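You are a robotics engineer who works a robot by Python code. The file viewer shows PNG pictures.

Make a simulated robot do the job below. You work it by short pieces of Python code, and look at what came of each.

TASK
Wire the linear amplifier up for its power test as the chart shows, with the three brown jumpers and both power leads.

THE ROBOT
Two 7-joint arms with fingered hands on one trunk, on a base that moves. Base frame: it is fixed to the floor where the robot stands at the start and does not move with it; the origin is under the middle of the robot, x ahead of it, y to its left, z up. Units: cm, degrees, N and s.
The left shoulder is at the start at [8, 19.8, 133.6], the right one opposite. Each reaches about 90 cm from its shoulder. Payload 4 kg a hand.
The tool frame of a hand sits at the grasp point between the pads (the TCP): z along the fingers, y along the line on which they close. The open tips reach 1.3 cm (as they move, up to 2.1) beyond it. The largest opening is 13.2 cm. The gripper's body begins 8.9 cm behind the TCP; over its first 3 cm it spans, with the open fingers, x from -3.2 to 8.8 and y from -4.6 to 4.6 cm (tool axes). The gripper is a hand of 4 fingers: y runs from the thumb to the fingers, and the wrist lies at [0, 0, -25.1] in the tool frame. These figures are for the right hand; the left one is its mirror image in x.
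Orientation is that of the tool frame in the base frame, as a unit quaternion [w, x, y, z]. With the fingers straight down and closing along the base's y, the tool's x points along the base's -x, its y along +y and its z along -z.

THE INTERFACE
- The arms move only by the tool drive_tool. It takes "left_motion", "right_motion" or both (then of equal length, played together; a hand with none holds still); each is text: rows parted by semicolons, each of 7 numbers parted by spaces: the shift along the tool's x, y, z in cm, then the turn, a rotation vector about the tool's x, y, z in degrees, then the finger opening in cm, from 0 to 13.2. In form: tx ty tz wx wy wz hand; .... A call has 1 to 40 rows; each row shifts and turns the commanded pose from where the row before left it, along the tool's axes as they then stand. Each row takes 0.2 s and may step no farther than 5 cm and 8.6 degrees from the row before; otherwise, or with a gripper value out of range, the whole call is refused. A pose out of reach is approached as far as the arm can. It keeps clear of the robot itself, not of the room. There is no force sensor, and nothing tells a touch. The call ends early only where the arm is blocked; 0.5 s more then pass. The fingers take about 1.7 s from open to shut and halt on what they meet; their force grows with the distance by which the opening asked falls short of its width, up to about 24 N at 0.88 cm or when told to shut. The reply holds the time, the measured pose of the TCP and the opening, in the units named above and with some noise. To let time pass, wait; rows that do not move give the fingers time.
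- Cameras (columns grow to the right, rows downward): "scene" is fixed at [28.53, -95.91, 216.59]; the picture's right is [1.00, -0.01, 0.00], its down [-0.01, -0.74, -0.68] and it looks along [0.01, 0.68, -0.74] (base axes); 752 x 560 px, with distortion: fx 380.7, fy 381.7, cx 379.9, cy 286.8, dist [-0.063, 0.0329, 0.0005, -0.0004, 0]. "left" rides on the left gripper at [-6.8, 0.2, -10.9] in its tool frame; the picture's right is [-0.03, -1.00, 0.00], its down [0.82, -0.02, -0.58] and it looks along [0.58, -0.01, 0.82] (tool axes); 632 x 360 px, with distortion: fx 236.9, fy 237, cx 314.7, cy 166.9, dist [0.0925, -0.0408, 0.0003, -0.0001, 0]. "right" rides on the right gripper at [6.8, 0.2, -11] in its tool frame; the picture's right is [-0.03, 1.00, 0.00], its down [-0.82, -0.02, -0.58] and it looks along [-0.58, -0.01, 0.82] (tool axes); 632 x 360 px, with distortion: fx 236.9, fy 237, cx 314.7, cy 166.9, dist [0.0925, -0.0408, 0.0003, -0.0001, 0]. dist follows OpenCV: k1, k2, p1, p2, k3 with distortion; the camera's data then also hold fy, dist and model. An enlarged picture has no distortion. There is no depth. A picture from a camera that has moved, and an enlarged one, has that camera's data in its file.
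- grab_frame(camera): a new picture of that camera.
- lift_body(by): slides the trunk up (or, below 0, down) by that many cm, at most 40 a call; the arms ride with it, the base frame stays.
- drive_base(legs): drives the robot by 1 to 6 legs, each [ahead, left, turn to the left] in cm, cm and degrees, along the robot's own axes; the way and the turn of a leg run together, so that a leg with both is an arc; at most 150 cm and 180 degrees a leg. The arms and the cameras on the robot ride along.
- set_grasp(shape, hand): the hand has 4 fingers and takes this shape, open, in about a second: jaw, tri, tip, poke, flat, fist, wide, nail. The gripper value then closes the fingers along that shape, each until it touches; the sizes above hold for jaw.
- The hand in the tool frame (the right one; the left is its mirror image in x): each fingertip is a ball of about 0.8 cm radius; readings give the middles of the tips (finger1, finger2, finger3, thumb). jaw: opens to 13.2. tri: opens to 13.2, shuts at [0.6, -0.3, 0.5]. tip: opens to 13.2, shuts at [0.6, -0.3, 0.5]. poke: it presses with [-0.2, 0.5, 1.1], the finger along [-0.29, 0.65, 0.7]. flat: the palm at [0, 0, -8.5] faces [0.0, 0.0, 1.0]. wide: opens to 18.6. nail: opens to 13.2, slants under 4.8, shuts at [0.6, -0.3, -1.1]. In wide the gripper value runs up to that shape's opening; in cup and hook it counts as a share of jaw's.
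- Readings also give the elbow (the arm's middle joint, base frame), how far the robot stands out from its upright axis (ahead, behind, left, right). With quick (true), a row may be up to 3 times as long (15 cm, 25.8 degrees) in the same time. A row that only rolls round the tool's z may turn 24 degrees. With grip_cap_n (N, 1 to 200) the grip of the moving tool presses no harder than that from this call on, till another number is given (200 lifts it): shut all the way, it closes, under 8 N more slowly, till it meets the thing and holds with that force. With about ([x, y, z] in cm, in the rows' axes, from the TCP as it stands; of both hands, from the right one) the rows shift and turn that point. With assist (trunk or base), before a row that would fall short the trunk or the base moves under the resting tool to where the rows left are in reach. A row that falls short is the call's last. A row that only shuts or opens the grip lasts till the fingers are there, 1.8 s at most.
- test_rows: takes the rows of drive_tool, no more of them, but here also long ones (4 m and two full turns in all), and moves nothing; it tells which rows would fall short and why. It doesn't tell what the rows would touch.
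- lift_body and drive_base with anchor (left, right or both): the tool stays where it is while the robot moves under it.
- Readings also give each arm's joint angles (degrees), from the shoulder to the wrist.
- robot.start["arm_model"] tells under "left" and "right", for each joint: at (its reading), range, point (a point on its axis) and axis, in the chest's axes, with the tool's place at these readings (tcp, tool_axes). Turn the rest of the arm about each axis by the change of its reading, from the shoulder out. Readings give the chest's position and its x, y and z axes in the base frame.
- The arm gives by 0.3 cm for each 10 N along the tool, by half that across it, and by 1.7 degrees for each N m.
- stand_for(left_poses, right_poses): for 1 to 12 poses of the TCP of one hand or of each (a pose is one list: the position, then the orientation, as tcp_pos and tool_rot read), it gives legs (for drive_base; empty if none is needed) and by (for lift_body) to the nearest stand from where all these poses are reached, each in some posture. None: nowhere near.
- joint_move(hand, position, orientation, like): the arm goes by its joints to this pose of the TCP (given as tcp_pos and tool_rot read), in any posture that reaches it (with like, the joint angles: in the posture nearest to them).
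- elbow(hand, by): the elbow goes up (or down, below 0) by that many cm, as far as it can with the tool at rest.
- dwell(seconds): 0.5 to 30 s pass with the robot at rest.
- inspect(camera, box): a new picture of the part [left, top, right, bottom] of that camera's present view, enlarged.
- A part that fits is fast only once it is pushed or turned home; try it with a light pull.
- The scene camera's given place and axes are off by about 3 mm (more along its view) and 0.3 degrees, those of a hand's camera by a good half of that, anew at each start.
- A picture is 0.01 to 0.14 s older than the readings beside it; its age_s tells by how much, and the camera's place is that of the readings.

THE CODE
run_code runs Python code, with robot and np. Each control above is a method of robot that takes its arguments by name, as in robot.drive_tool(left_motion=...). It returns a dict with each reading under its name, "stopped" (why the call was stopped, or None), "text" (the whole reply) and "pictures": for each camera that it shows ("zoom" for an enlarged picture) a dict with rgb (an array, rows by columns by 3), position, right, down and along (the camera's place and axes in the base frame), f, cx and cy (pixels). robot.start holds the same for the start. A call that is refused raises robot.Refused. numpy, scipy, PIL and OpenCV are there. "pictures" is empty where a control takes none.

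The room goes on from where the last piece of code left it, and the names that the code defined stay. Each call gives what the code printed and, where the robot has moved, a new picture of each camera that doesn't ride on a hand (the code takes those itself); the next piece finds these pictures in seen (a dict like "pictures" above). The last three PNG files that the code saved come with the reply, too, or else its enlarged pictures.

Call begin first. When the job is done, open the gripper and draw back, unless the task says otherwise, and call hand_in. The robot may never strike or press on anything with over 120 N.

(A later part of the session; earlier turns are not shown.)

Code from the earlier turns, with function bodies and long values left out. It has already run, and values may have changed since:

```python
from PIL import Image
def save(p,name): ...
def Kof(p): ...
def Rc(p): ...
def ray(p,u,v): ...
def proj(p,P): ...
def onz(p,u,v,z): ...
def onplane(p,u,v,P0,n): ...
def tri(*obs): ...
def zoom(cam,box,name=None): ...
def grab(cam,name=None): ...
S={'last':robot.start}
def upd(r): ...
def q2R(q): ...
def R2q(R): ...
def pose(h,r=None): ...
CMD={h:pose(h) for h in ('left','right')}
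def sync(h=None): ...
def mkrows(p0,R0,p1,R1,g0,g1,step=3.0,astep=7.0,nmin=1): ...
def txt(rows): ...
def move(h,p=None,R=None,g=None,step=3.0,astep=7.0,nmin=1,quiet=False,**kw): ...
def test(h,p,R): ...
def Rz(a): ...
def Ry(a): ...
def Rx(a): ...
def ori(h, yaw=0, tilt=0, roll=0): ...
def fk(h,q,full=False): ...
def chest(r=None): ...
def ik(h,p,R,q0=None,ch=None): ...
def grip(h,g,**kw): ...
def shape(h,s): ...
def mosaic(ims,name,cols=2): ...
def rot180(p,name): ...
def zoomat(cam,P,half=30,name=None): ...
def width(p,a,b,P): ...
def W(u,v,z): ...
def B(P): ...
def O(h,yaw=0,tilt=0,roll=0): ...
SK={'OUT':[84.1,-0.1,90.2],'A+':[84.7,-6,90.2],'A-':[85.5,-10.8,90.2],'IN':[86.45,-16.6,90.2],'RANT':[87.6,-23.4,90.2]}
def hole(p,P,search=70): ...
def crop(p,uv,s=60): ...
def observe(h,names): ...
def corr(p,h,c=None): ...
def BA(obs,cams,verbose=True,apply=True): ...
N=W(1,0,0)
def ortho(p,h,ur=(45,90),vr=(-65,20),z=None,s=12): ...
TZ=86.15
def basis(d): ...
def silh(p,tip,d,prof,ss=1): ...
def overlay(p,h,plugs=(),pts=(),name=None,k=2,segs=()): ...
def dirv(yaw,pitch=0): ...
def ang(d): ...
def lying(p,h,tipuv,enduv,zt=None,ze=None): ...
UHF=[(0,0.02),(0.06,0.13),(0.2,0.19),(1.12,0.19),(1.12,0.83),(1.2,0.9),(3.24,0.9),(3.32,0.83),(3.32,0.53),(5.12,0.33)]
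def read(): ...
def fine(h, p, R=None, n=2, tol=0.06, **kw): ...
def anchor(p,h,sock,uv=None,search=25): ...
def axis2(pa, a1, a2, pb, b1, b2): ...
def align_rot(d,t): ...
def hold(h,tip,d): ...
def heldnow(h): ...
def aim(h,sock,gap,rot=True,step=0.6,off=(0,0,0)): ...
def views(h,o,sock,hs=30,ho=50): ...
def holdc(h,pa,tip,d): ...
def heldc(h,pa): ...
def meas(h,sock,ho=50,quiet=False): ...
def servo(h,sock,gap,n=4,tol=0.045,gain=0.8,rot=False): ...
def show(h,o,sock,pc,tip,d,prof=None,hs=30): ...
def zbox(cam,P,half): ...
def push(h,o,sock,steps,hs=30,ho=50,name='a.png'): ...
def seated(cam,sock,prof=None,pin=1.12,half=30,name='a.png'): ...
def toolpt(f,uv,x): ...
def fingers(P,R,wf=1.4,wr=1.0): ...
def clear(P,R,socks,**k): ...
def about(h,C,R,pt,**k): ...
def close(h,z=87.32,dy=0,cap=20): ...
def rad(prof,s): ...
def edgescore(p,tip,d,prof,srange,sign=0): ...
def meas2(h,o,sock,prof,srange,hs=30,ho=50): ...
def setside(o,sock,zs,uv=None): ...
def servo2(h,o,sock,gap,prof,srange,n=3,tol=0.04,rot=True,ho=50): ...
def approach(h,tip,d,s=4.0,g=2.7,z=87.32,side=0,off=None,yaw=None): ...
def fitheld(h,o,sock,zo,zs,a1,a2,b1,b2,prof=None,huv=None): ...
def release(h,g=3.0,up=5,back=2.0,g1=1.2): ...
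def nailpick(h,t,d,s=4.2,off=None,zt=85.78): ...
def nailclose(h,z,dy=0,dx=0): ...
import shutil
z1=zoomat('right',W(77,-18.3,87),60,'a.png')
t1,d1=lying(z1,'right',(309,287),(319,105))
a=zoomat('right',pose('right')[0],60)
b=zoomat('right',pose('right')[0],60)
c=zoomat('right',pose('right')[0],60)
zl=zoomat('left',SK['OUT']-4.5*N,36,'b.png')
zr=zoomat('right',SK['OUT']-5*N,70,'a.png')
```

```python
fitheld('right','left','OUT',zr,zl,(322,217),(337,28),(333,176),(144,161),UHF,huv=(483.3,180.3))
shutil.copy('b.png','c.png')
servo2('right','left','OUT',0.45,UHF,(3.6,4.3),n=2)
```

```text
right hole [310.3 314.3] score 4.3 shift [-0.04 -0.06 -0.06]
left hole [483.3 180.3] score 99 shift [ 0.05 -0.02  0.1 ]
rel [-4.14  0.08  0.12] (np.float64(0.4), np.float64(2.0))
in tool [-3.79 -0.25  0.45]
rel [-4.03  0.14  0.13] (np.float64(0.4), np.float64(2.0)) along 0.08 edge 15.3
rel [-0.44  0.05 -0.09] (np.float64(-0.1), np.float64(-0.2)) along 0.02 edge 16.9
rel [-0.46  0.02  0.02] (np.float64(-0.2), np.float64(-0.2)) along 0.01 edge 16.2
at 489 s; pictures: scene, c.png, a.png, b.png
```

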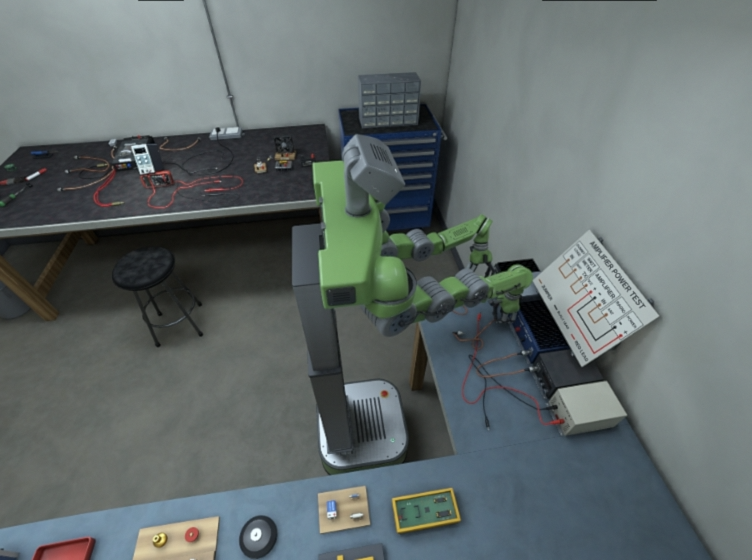

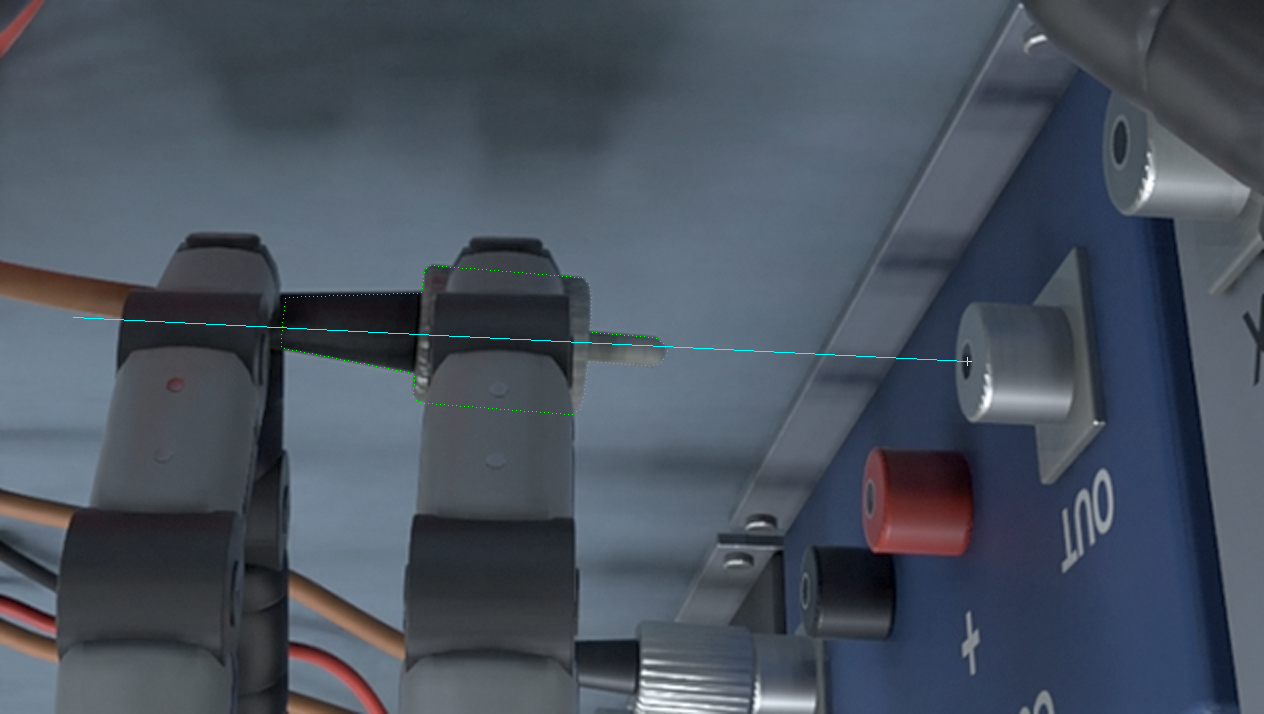

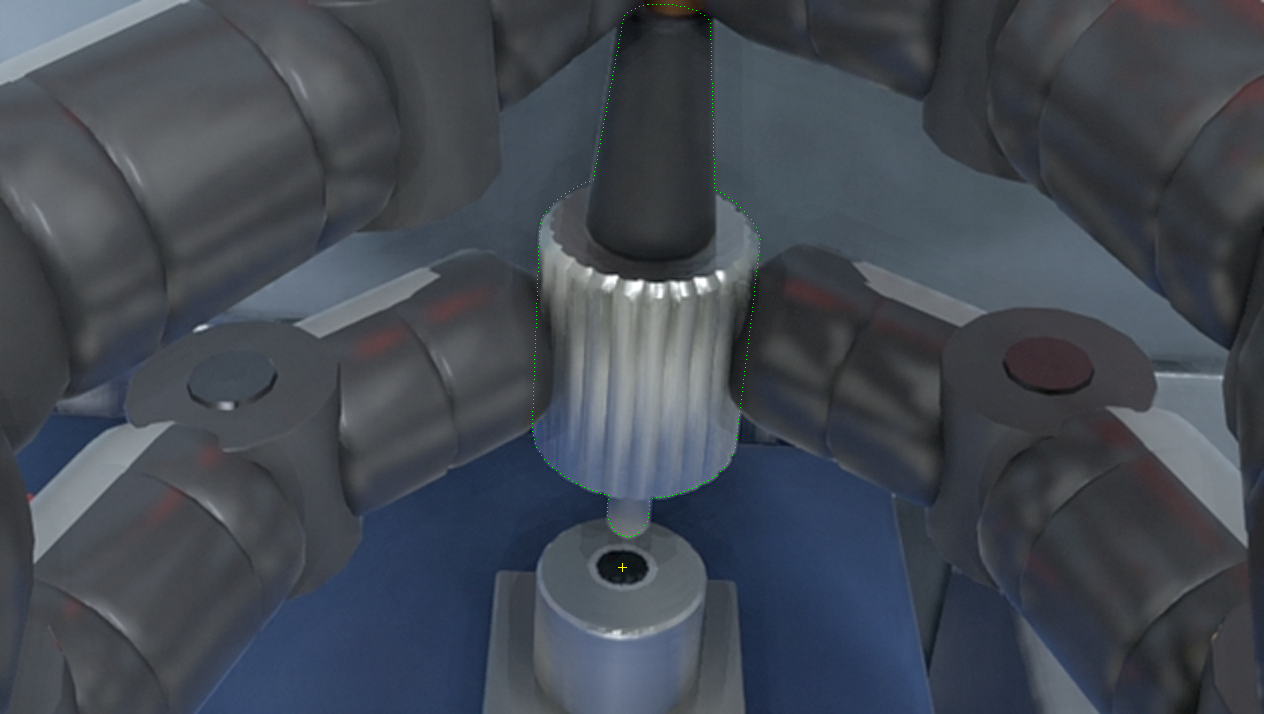

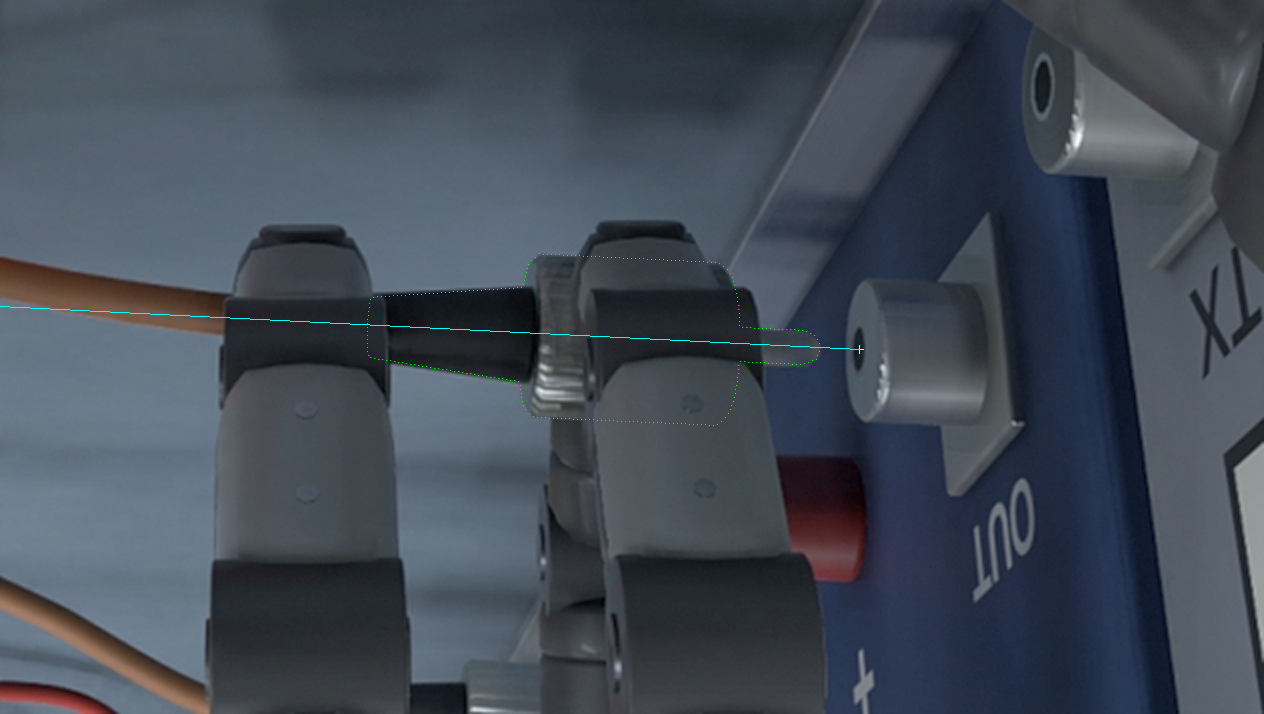

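```python
push('right','left','OUT',[0.65,0.45,0.45])
```

```text
0.65 cmd-meas [ 0.7   0.04 -0.29] tcp [-4.26 -0.2   0.84] [[1.8, 1.17, 0.45], [-1.8, 1.55, 0.34], [-1.79, -1.32, 0.45], [1.93, -0.39, 0.49]]
0.45 cmd-meas [ 0.91  0.31 -0.31] tcp [-4.02 -0.48  0.86] [[1.8, 1.17, 0.45], [-1.8, 1.55, 0.34], [-1.79, -1.32, 0.45], [1.93, -0.39, 0.49]]
0.45 cmd-meas [ 1.11  0.22 -0.36] tcp [-3.77 -0.38  0.91] [[1.8, 1.17, 0.45], [-1.8, 1.55, 0.34], [-1.79, -1.32, 0.45], [1.93, -0.39, 0.49]]
at 493 s; pictures: scene, a.png
```

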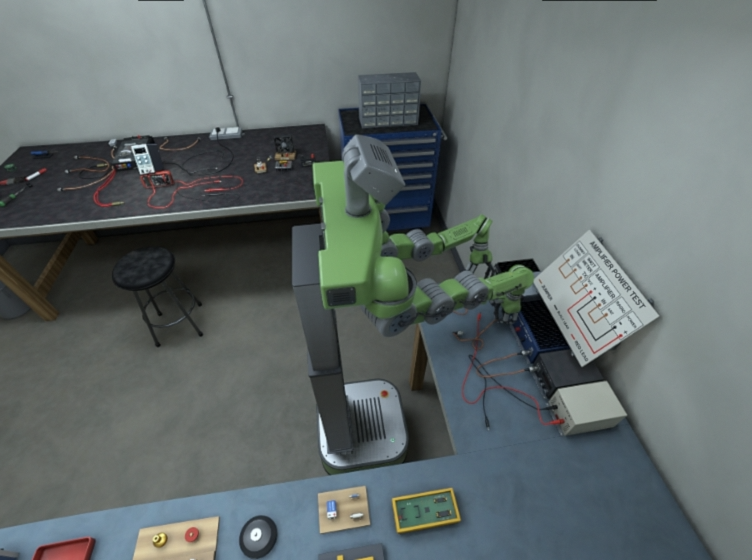

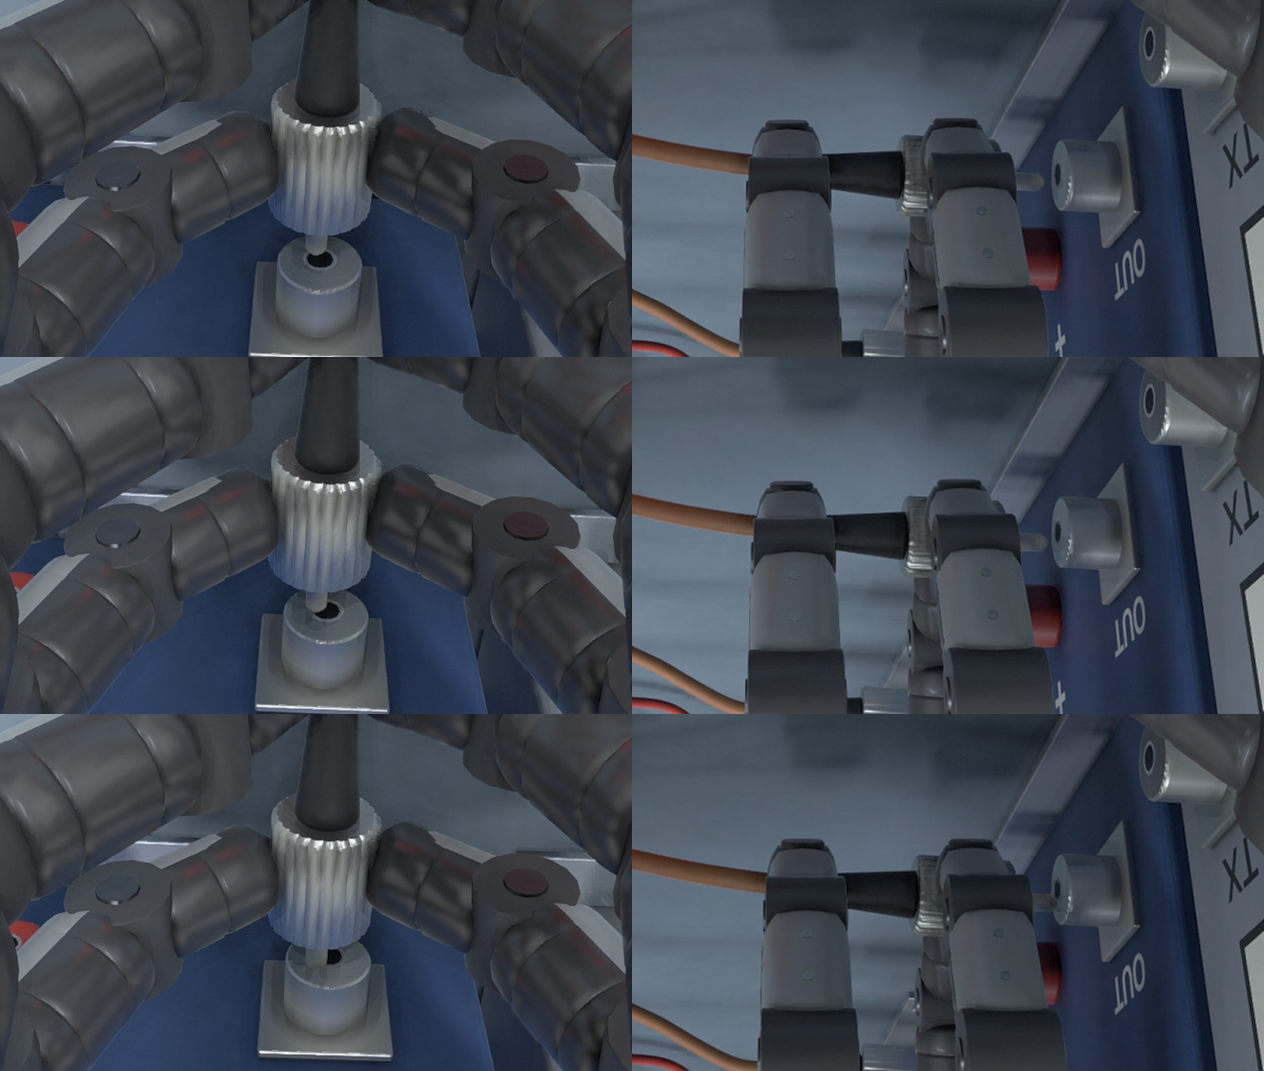

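```python
print(S['last']['text'])
move('right',CMD['right'][0]-4*N,step=0.5);read()
print(S['last']['right_joint angles'],S['last']['right_elbow'])
grab('right','a.png');
```

```text
time_s: 493.3
left_tcp_pos: [75.14, 18.94, 94.21]
left_tool_rot: [0.123, 0.768, -0.61, 0.152]
left_width: 5.97
left_shape: jaw
left_fingertips: [[-1.82, 3.74, 0.58], [1.76, 3.64, 0.46], [1.73, -3.62, 0.51], [-1.73, -3.77, 0.53]]
left_joint angles: [17.6, 16.1, 45.4, 33.7, 159.1, 123.7, -52.7]
left_elbow: [45.11, 14.75, 118.65]
right_tcp_pos: [81.85, -0.18, 91.08]
right_tool_rot: [-0.012, -0.108, 0.994, 0.0]
right_width: 0.24
right_shape: jaw
right_fingertips: [[1.8, 1.17, 0.45], [-1.8, 1.55, 0.34], [-1.79, -1.32, 0.45], [1.93, -0.39, 0.49]]
right_joint angles: [-25.2, 64.8, -4.7, 16.2, 153.2, 92.2, 83.3]
right_elbow: [57.84, -16.1, 127.28]
trunk travel left (down, up): [-80.6, 3.4]
robot x, y, heading: [20.77, -14.96, 8.1]
stands out: [67.2, 27.5, 41.0, 28.6]
chest position: [21.16, -14.75, 139.54]
chest axes: [[0.9901, 0.1405, -0.0035], [-0.1405, 0.9901, -0.0013], [0.0032, 0.0018, 1.0]]
right at [77.79 -0.69 90.98] err [-1.17 -0.31  0.26] rot err [ 0.12 -0.59 -0.32] w 0.24 t 495.3
[-26.9, 39.8, 12.8, 39.5, 143.1, 114.0, 75.0] [52.77, -18.59, 118.68]
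at 496 s; pictures: scene, a.png
```

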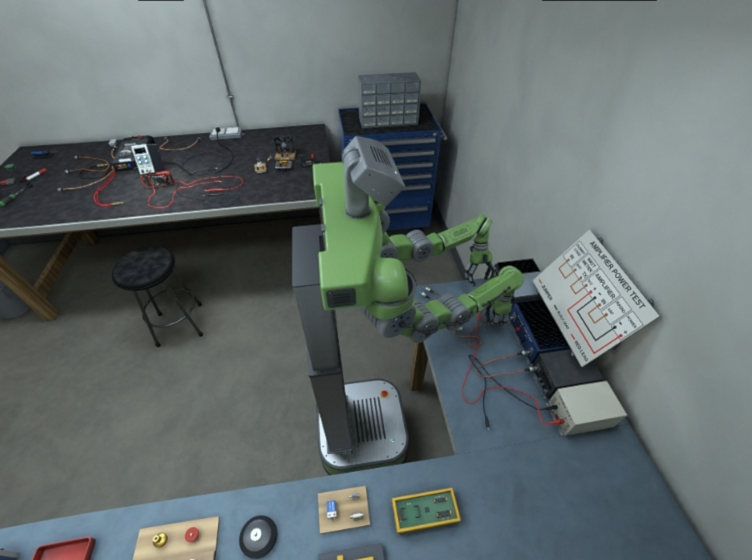

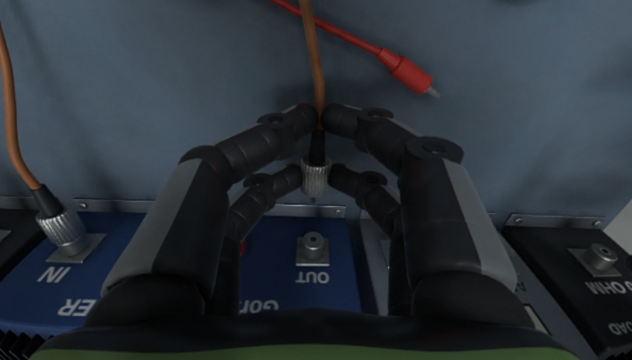

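```python
p0=pose('right')[0];l0=pose('left')[0]
r=upd(robot.drive_base(legs=[[4,3,0]],anchor='both'));read();sync()
print(r['robot x, y, heading'],pose('right')[0]-p0,pose('left')[0]-l0,S['last']['right_joint angles'],S['last']['left_joint angles'])
zl=zoomat('left',SK['OUT']-4.5*N,36,'b.png')
zr=zoomat('right',SK['OUT']-5*N,70,'a.png')
```

```text
[24.68, -11.23, 8.1] [-0.12  0.16  0.01] [0.05 0.07 0.05] [-26.0, 22.9, 24.3, 52.4, 136.5, 125.5, 67.5] [15.6, 1.8, 55.2, 42.6, 156.2, 129.1, -52.5]
at 498 s; pictures: scene, b.png, a.png
```

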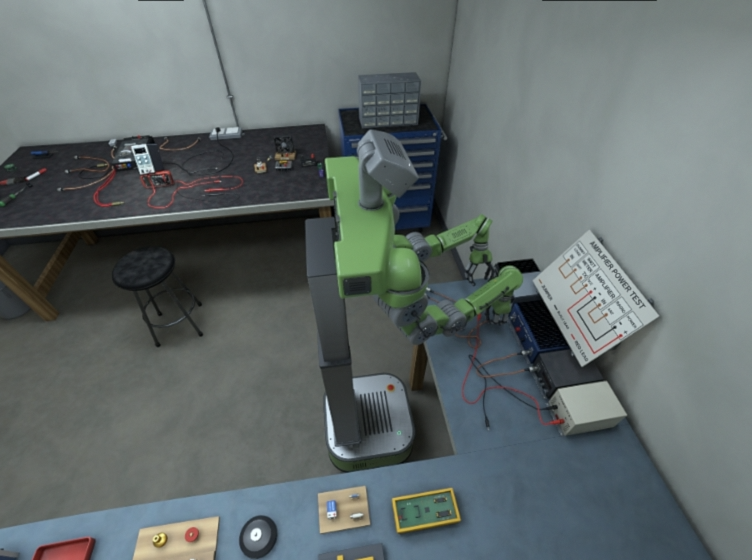

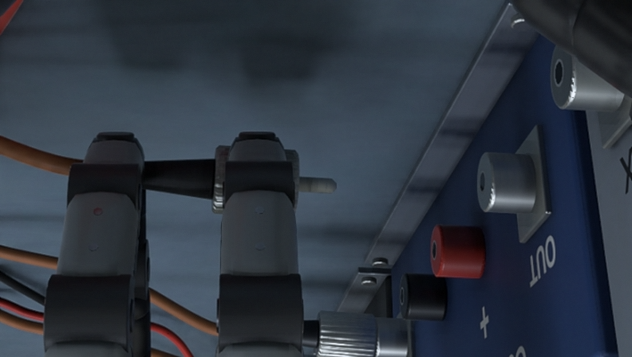

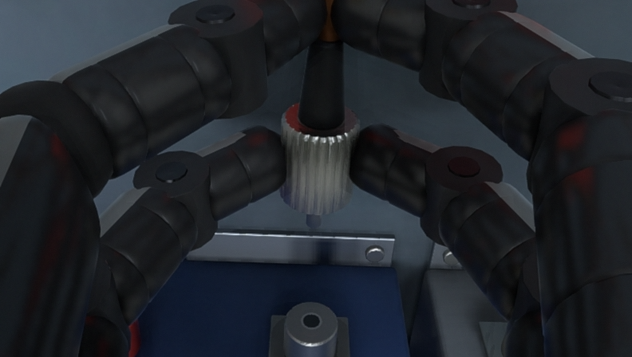

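```python
fitheld('right','left','OUT',zr,zl,(313,228),(328,40),(336.5,186),(148,175.5),UHF,huv=(482.3,181))
servo2('right','left','OUT',0.45,UHF,(3.6,4.3),n=3);print(S['last']['right_joint angles'])
```

```text
right hole [311.1 320.6] score 4.1 shift [-0.05 -0.03 -0.07]
left hole [482.3 181. ] score 99 shift [-0.01 -0.02  0.05]
rel [-4.   -0.14  0.29] (np.float64(-0.6), np.float64(0.2))
in tool [-3.91 -0.3   0.42]
rel [-3.98 -0.14  0.28] (np.float64(-0.6), np.float64(0.2)) along 0.02 edge 16.1
rel [-0.52 -0.11  0.03] (np.float64(-0.0), np.float64(0.1)) along -0.06 edge 15.9
rel [-0.47  0.07  0.01] (np.float64(0.0), np.float64(-0.1)) along 0.08 edge 15.5
rel [-0.47  0.07  0.01] (np.float64(0.0), np.float64(-0.1)) along 0.07 edge 15.7
[-24.6, 33.7, 16.9, 44.0, 140.8, 118.0, 70.0]
at 503 s; pictures: scene, a.png, b.png
```

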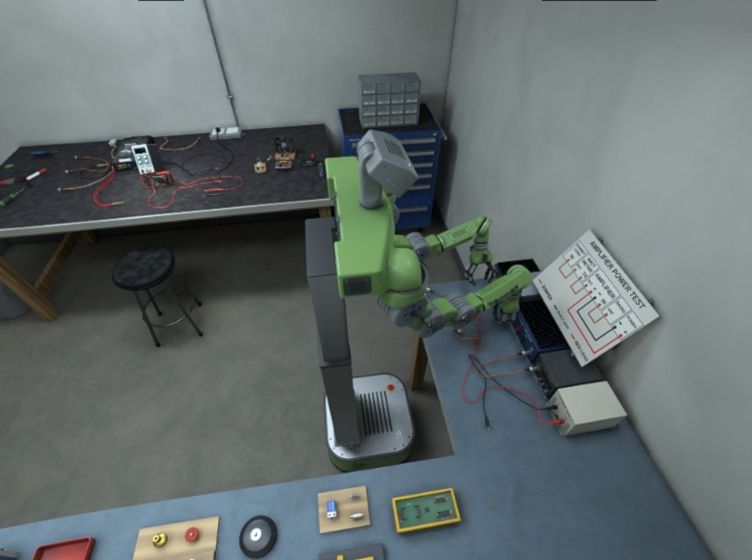

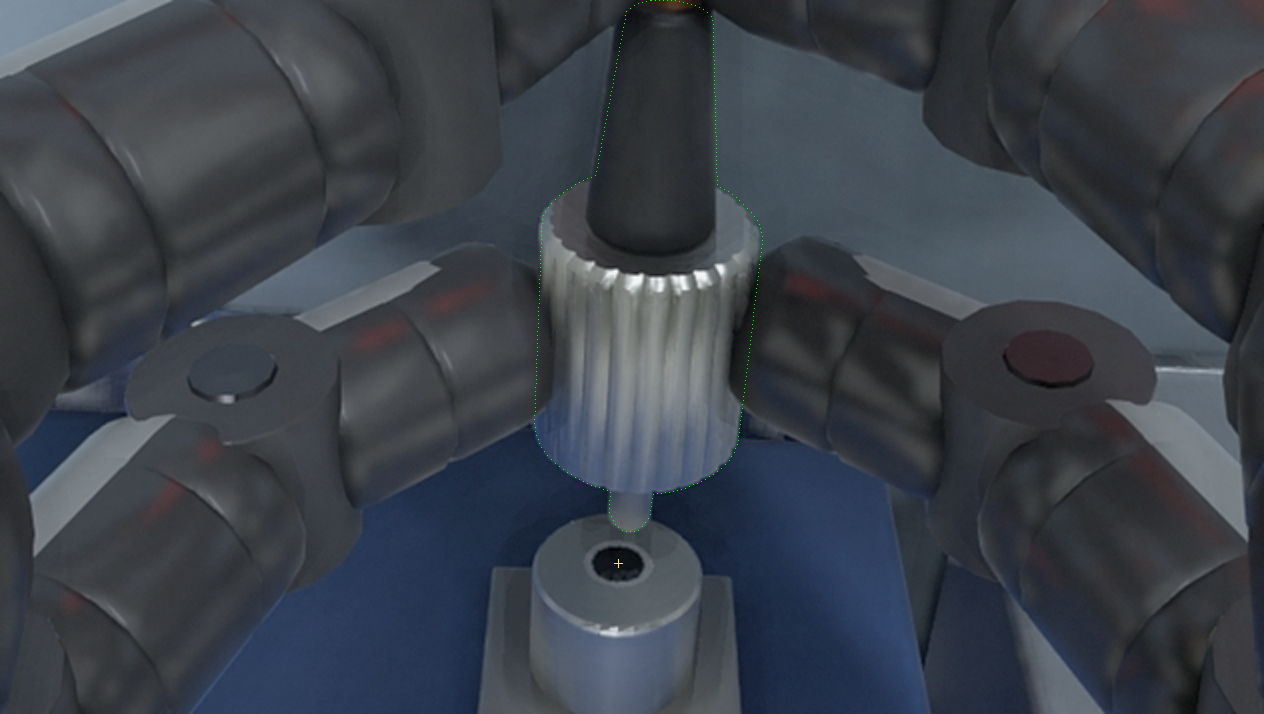

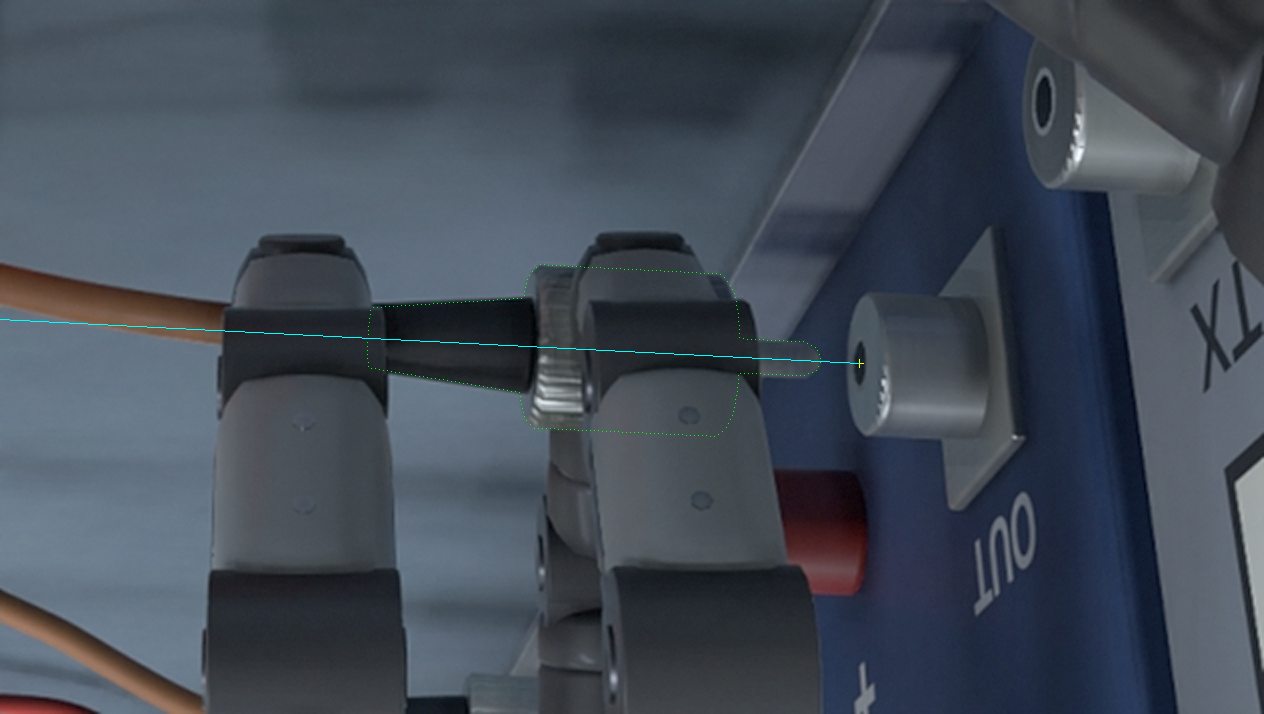

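```python
move('right',CMD['right'][0]+W(0.1,-0.03,0),quiet=True)
push('right','left','OUT',[0.5,0.45,0.45])
```

```text
0.5 cmd-meas [ 0.1   0.13 -0.11] tcp [-3.79 -0.15  0.61] [[1.8, 1.17, 0.45], [-1.8, 1.55, 0.34], [-1.79, -1.32, 0.45], [1.93, -0.39, 0.49]]
0.45 cmd-meas [ 0.12  0.2  -0.04] tcp [-3.35 -0.23  0.54] [[1.8, 1.17, 0.45], [-1.8, 1.55, 0.34], [-1.79, -1.32, 0.45], [1.93, -0.39, 0.49]]
0.45 cmd-meas [ 0.37  0.14 -0.01] tcp [-3.15 -0.17  0.51] [[1.8, 1.17, 0.45], [-1.8, 1.55, 0.34], [-1.84, -1.24, 0.36], [1.93, -0.39, 0.49]]
at 508 s; pictures: scene, a.png
```

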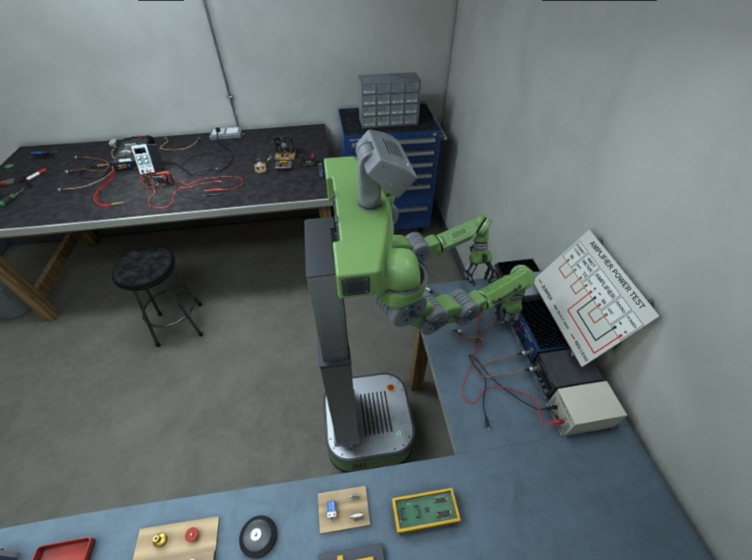

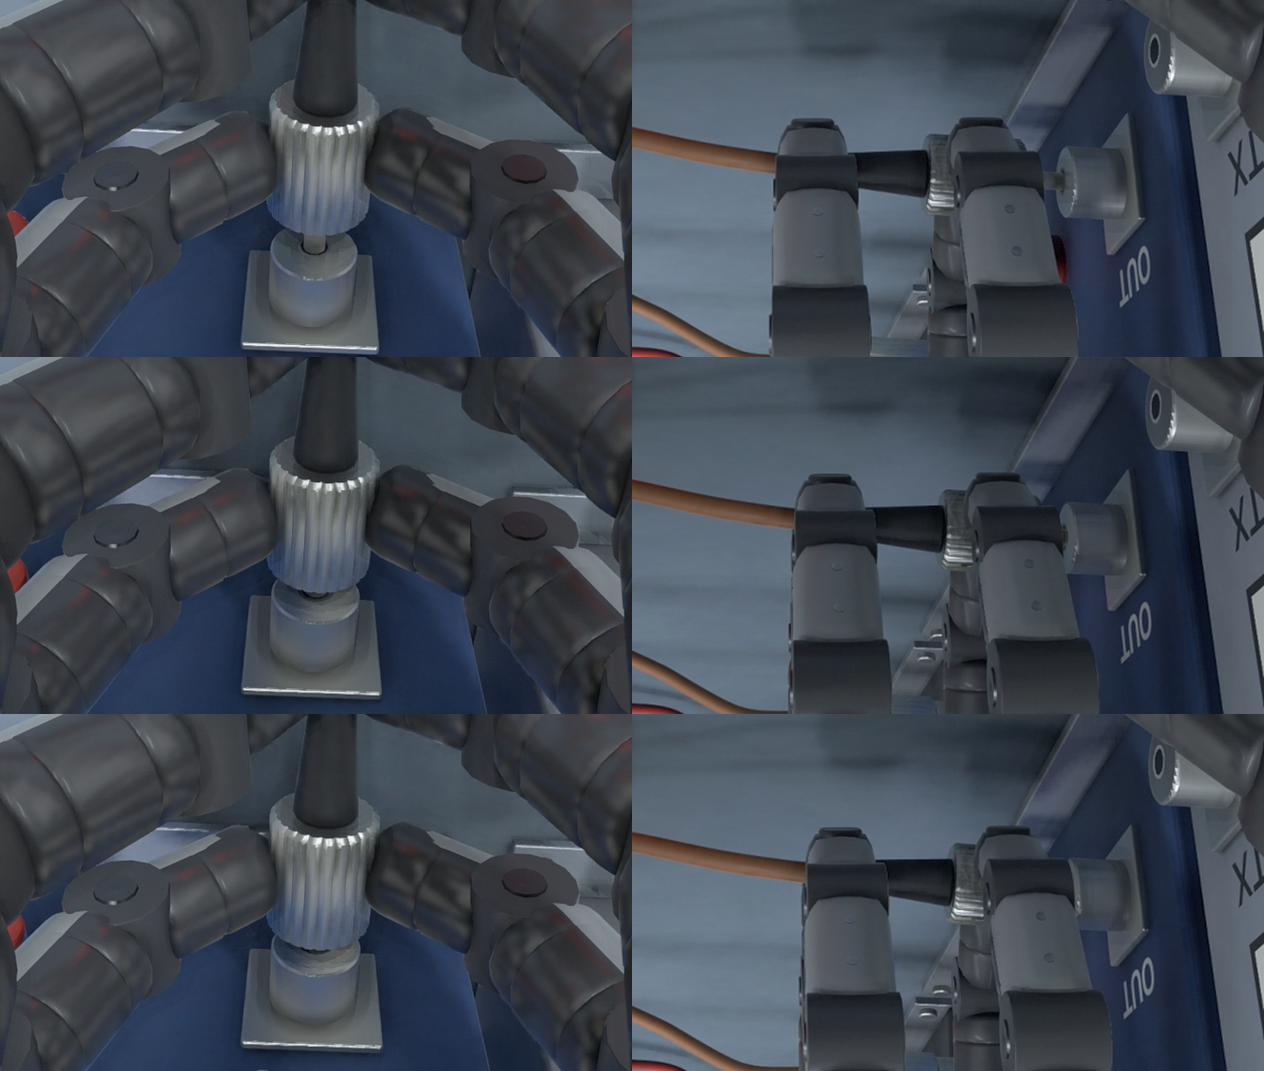

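```python
push('right','left','OUT',[0.5,0.25,-0.85])
```

```text
0.5 cmd-meas [0.43 0.01 0.01] tcp [-2.71 -0.04  0.49] [[1.8, 1.17, 0.45], [-1.8, 1.55, 0.34], [-1.76, -1.3, 0.36], [1.93, -0.39, 0.49]]
0.25 cmd-meas [0.64 0.03 0.  ] tcp [-2.67 -0.05  0.5 ] [[1.8, 1.17, 0.45], [-1.8, 1.55, 0.34], [-1.76, -1.3, 0.36], [1.93, -0.39, 0.49]]
-0.85 cmd-meas [-0.04  0.11 -0.13] tcp [-2.84 -0.13  0.63] [[1.8, 1.17, 0.45], [-1.8, 1.55, 0.34], [-1.76, -1.3, 0.36], [1.93, -0.39, 0.49]]
at 512 s; pictures: scene, a.png
```

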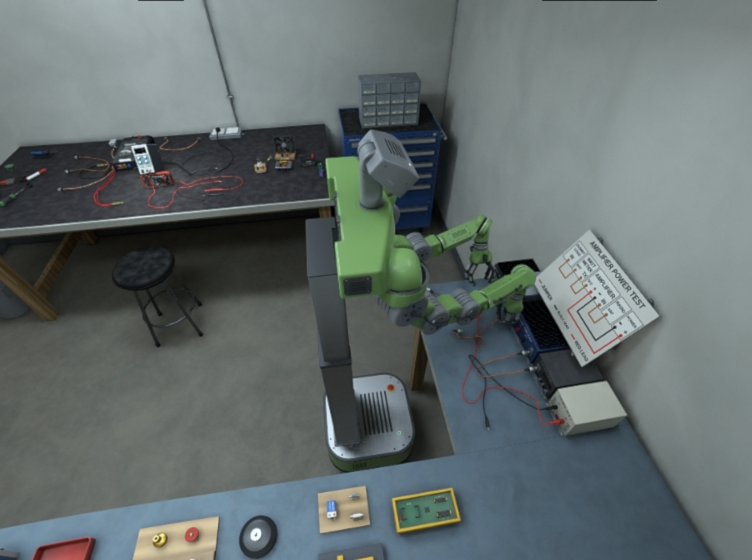

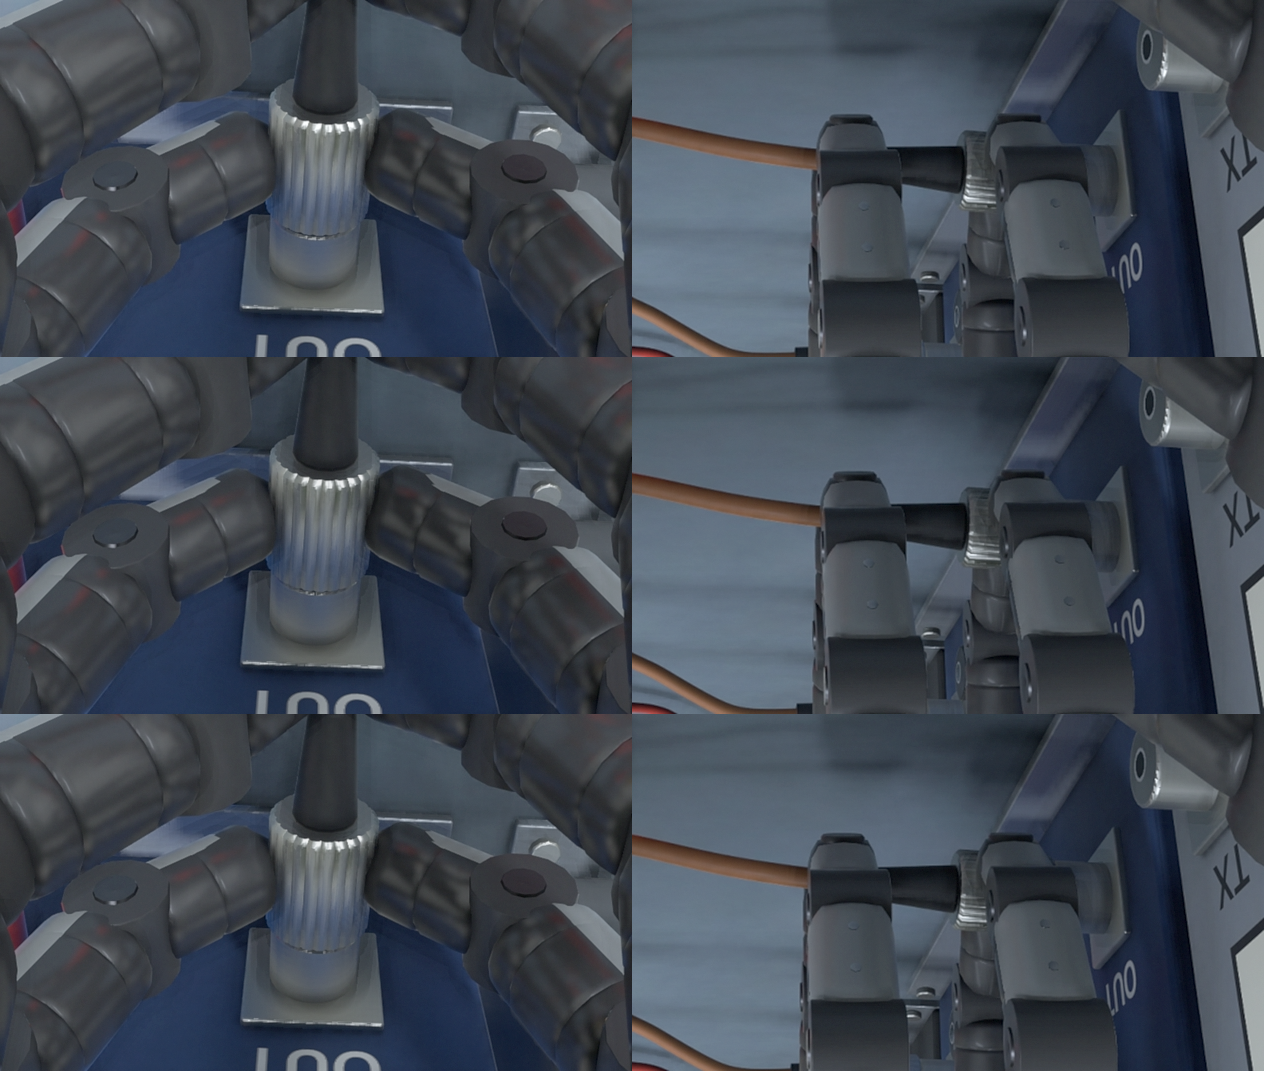

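```python
move('right',CMD['right'][0]+0.3*N,step=0.15,quiet=True)
release('right',g=2.8)
seated('left','OUT',name='b.png')
move('left',W(70,14,104),O('left',-70,5))
move('left',W(66,24,106),O('left',-30,0))
move('right',W(63,-14,105),O('right',0,0),g=13.2);read()
f2=grab('right')
Image.fromarray(ortho(f2,'right',ur=(52,88),vr=(-45,15),s=20)).save('a.png')
```

```text
right width 1.42 tips [[1.79, 1.47, 0.55], [-1.83, 1.62, 0.66], [-1.84, -1.53, 0.59], [1.79, -1.36, 0.51]]
right width 2.86 tips [[1.81, 2.15, 0.54], [-1.86, 2.21, 0.52], [-1.83, -2.22, 0.46], [1.79, -2.23, 0.52]]
left at [ 67.06  23.85 104.1 ] err [-0.23  0.01  0.1 ] rot err [-0.21 -0.22 -0.01] w 5.97 t 519.7
left at [ 61.9   33.33 106.1 ] err [-0.    0.16  0.1 ] rot err [-0.07 -0.34  0.01] w 5.97 t 521.4
right at [ 64.52  -4.74 105.37] err [0.17 0.13 0.37] rot err [ 0.34  0.02 -0.05] w 13.17 t 523.3
at 524 s; pictures: scene, b.png, a.png
```

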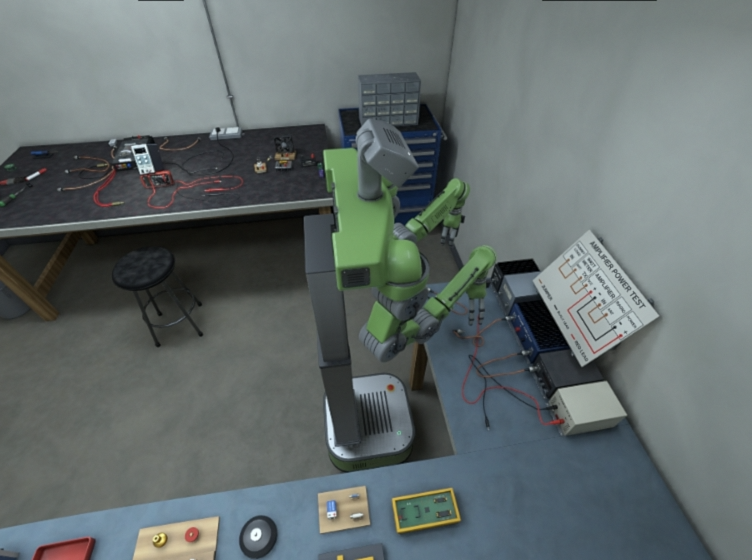

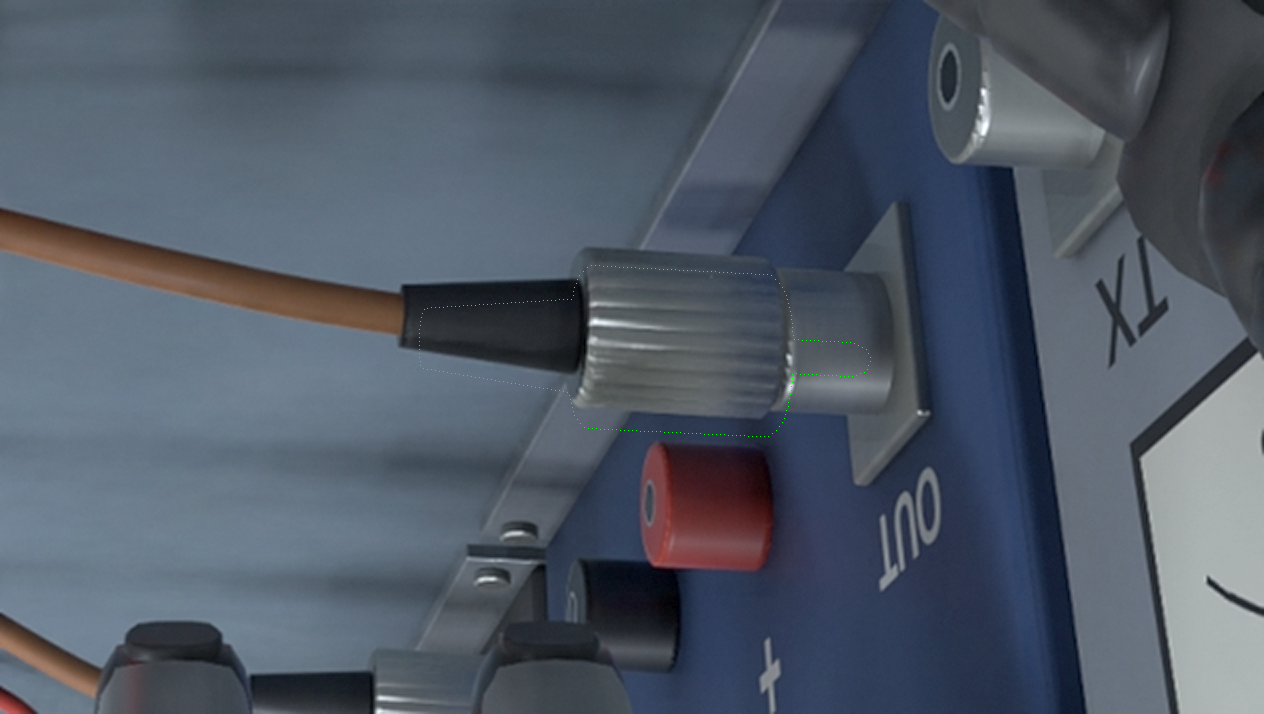

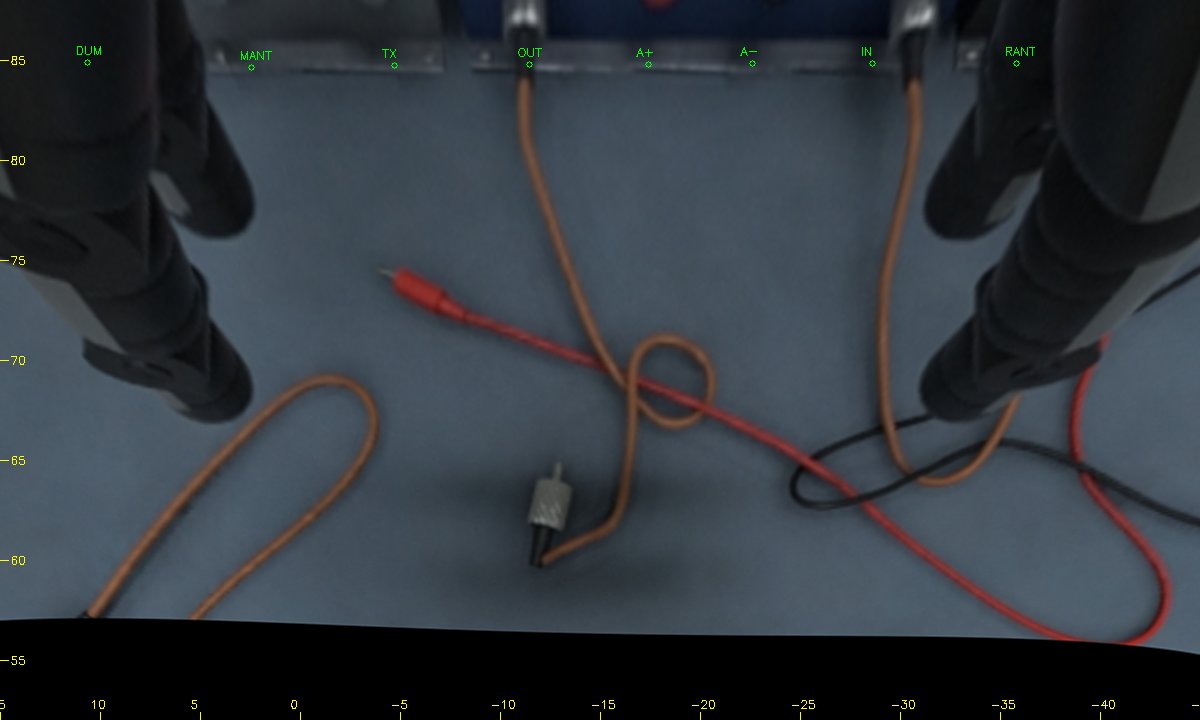

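```python
move('right',W(70,-9,99),O('right',50,0));shape('right','nail');grip('right',3.5)
move('right',W(73,-7.6,93.5),O('right',66,0));read()
z1=zoomat('right',W(73.6,-6.3,86.7),60,'a.png');print(S['last']['right_joint angles'])
```

```text
right at [70.55  1.2  98.91] err [-0.02  0.12 -0.09] rot err [-0.06  0.1   0.05] w 13.16 t 525.9
right width 3.44 tips [[1.79, 2.48, -1.13], [-1.81, 2.43, -1.05], [-1.79, -2.49, -1.11], [1.8, -2.55, -1.08]]
right at [73.4   2.92 93.42] err [ 0.06  0.03 -0.08] rot err [ 0.02  0.16 -0.21] w 3.5 t 530.4
[-32.4, 13.5, 38.6, 46.7, 138.1, 122.1, 14.3]
at 531 s; pictures: scene, a.png
```

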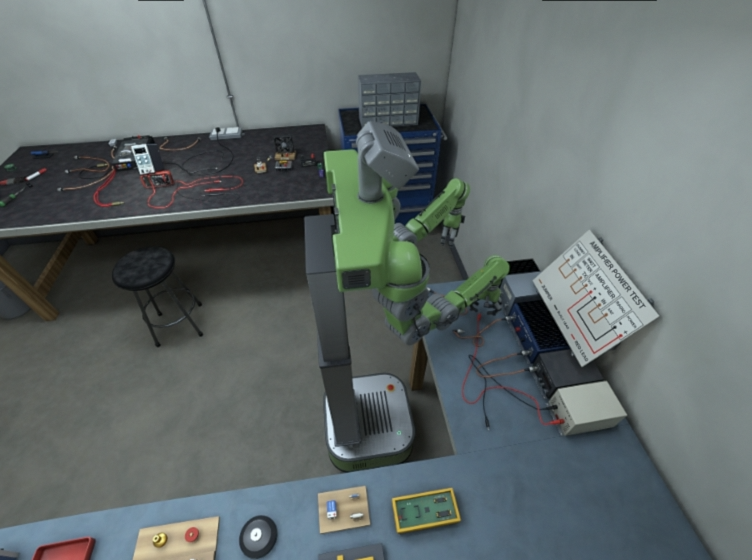

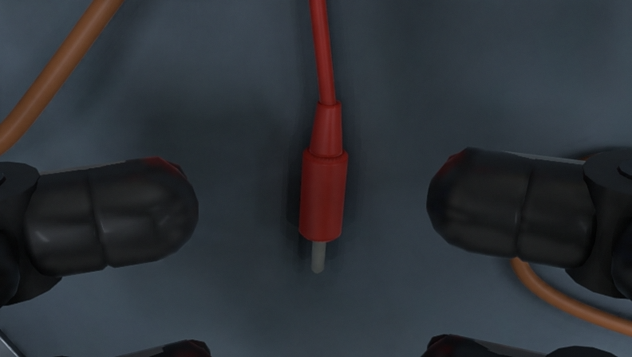

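```python
tr,dr=lying(z1,'right',(317,273),(329,104),TZ+0.56)
P=approach('right',tr,dr,s=4.2,g=2.3,z=86.2,off=np.zeros(3))
for z in (86.0,85.85,85.7):
    P[2]=z;move('right',P,quiet=True);print(z,round(pose('right')[0][2]-z,2))
zoomat('right',pose('right')[0],90,'a.png');
```

```text
tip [74.85 -3.75 86.71] len 5.05 yaw,pitch (np.float64(61.0), np.float64(0.0))
right width 2.29 tips [[1.79, 1.86, -1.06], [-1.88, 1.71, -1.18], [-1.74, -1.79, -1.18], [1.82, -1.97, -1.13]]
right at [73.05  2.96 86.43] err [-0.08 -0.08  0.23] rot err [ 0.13 -0.19  0.02] w 2.31 t 534.9
[[1.84, 1.95, -1.06], [-1.82, 1.85, -1.14], [-1.87, -1.97, -1.03], [1.82, -1.97, -1.13]]
86.0 0.2
85.85 0.14
85.7 0.15
at 537 s; pictures: scene, a.png
```

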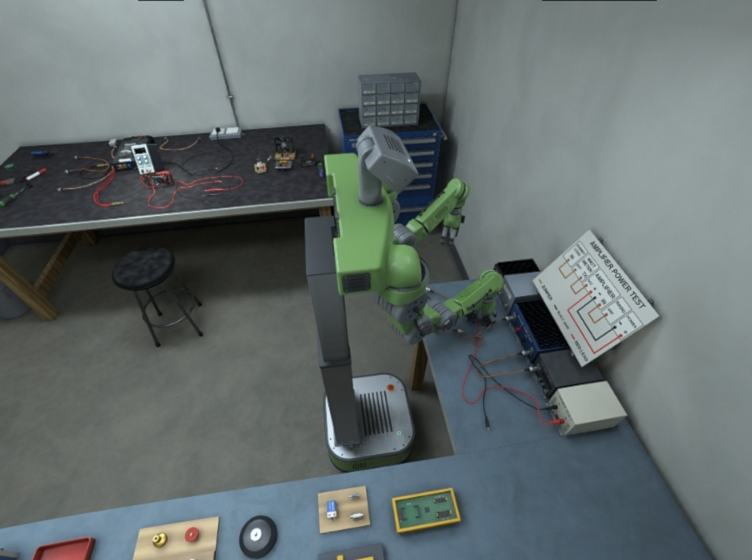

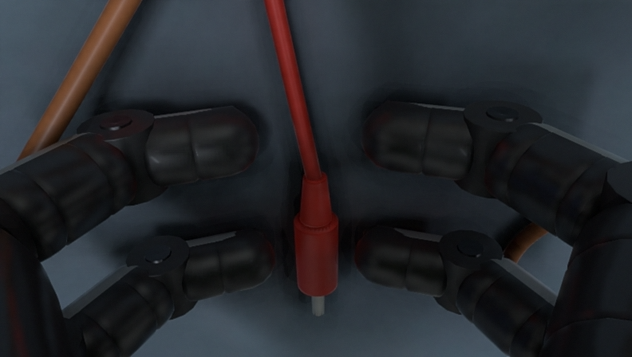

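```python
a,c=nailclose('right',85.5)
move('right',CMD['right'][0]+W(0,-1.5,3.2),step=0.8)
move('right',W(75.5,-17.4,92.5),O('right',0,0),step=0.7,astep=4)
move('right',SK['A+']+W(-8.3,0.1,-0.8),step=0.6);read();print(S['last']['right_fingertips'])
zoom('scene',[440,315,520,375],'c.png')
move('left',W(72,10,103),O('left',-80,10))
move('left',W(77.5,3,95.5),O('left',-85,20));read()
zl=zoomat('left',SK['A+']-4.5*N,34,'b.png')
zr=zoomat('right',SK['A+']-5*N,70,'a.png')
```

```text
right at [73.08  2.85 85.7 ] err [-0.05 -0.19  0.2 ] rot err [ 0.13 -0.19  0.02] w 2.26 t 537.7
right width 0.73 tips [[1.85, 0.98, -1.02], [-1.81, 1.26, -0.99], [-1.77, -1.2, -0.98], [1.82, -1.14, -1.0]]
right at [73.27  3.02 86.52] err [ 0.14 -0.02  0.02] rot err [ 0.13 -0.19  0.02] w 0.27 t 540.2
[[1.83, 0.67, -1.19], [-1.81, 1.21, -1.07], [-1.73, -1.19, -1.07], [1.76, -0.91, -1.12]]
right width 0.15 tips [[1.83, 0.67, -1.19], [-1.78, 1.09, -1.18], [-1.73, -1.19, -1.07], [1.81, -0.76, -1.14]]
right at [73.05  2.84 89.29] err [-0.08 -0.2  -0.01] rot err [ 0.13 -0.19  0.02] w 0.12 t 542.6
[[1.83, 0.67, -1.19], [-1.78, 1.09, -1.18], [-1.73, -1.19, -1.07], [1.81, -0.76, -1.14]]
right at [73.33  1.48 92.67] err [-0.01 -0.07  0.17] rot err [ 0.2  -0.28  0.18] w 0.12 t 544.6
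right at [77.17 -6.59 92.69] err [-0.04 -0.14  0.19] rot err [-0.13  0.22 -0.05] w 0.12 t 548.2
right at [78.08 -6.4  89.51] err [-0.1  -0.14  0.15] rot err [ 0.13 -0.22 -0.05] w 0.12 t 549.9
[[1.83, 0.67, -1.19], [-1.78, 1.09, -1.18], [-1.73, -1.19, -1.07], [1.81, -0.76, -1.14]]
left at [ 69.87  20.14 103.21] err [ 0.03 -0.03  0.21] rot err [-0.02 -0.04  0.02] w 5.97 t 552.5
left at [76.37 14.13 95.64] err [0.09 0.11 0.14] rot err [-0.1   0.07 -0.1 ] w 5.97 t 553.9
at 555 s; pictures: scene, c.png, b.png, a.png
```

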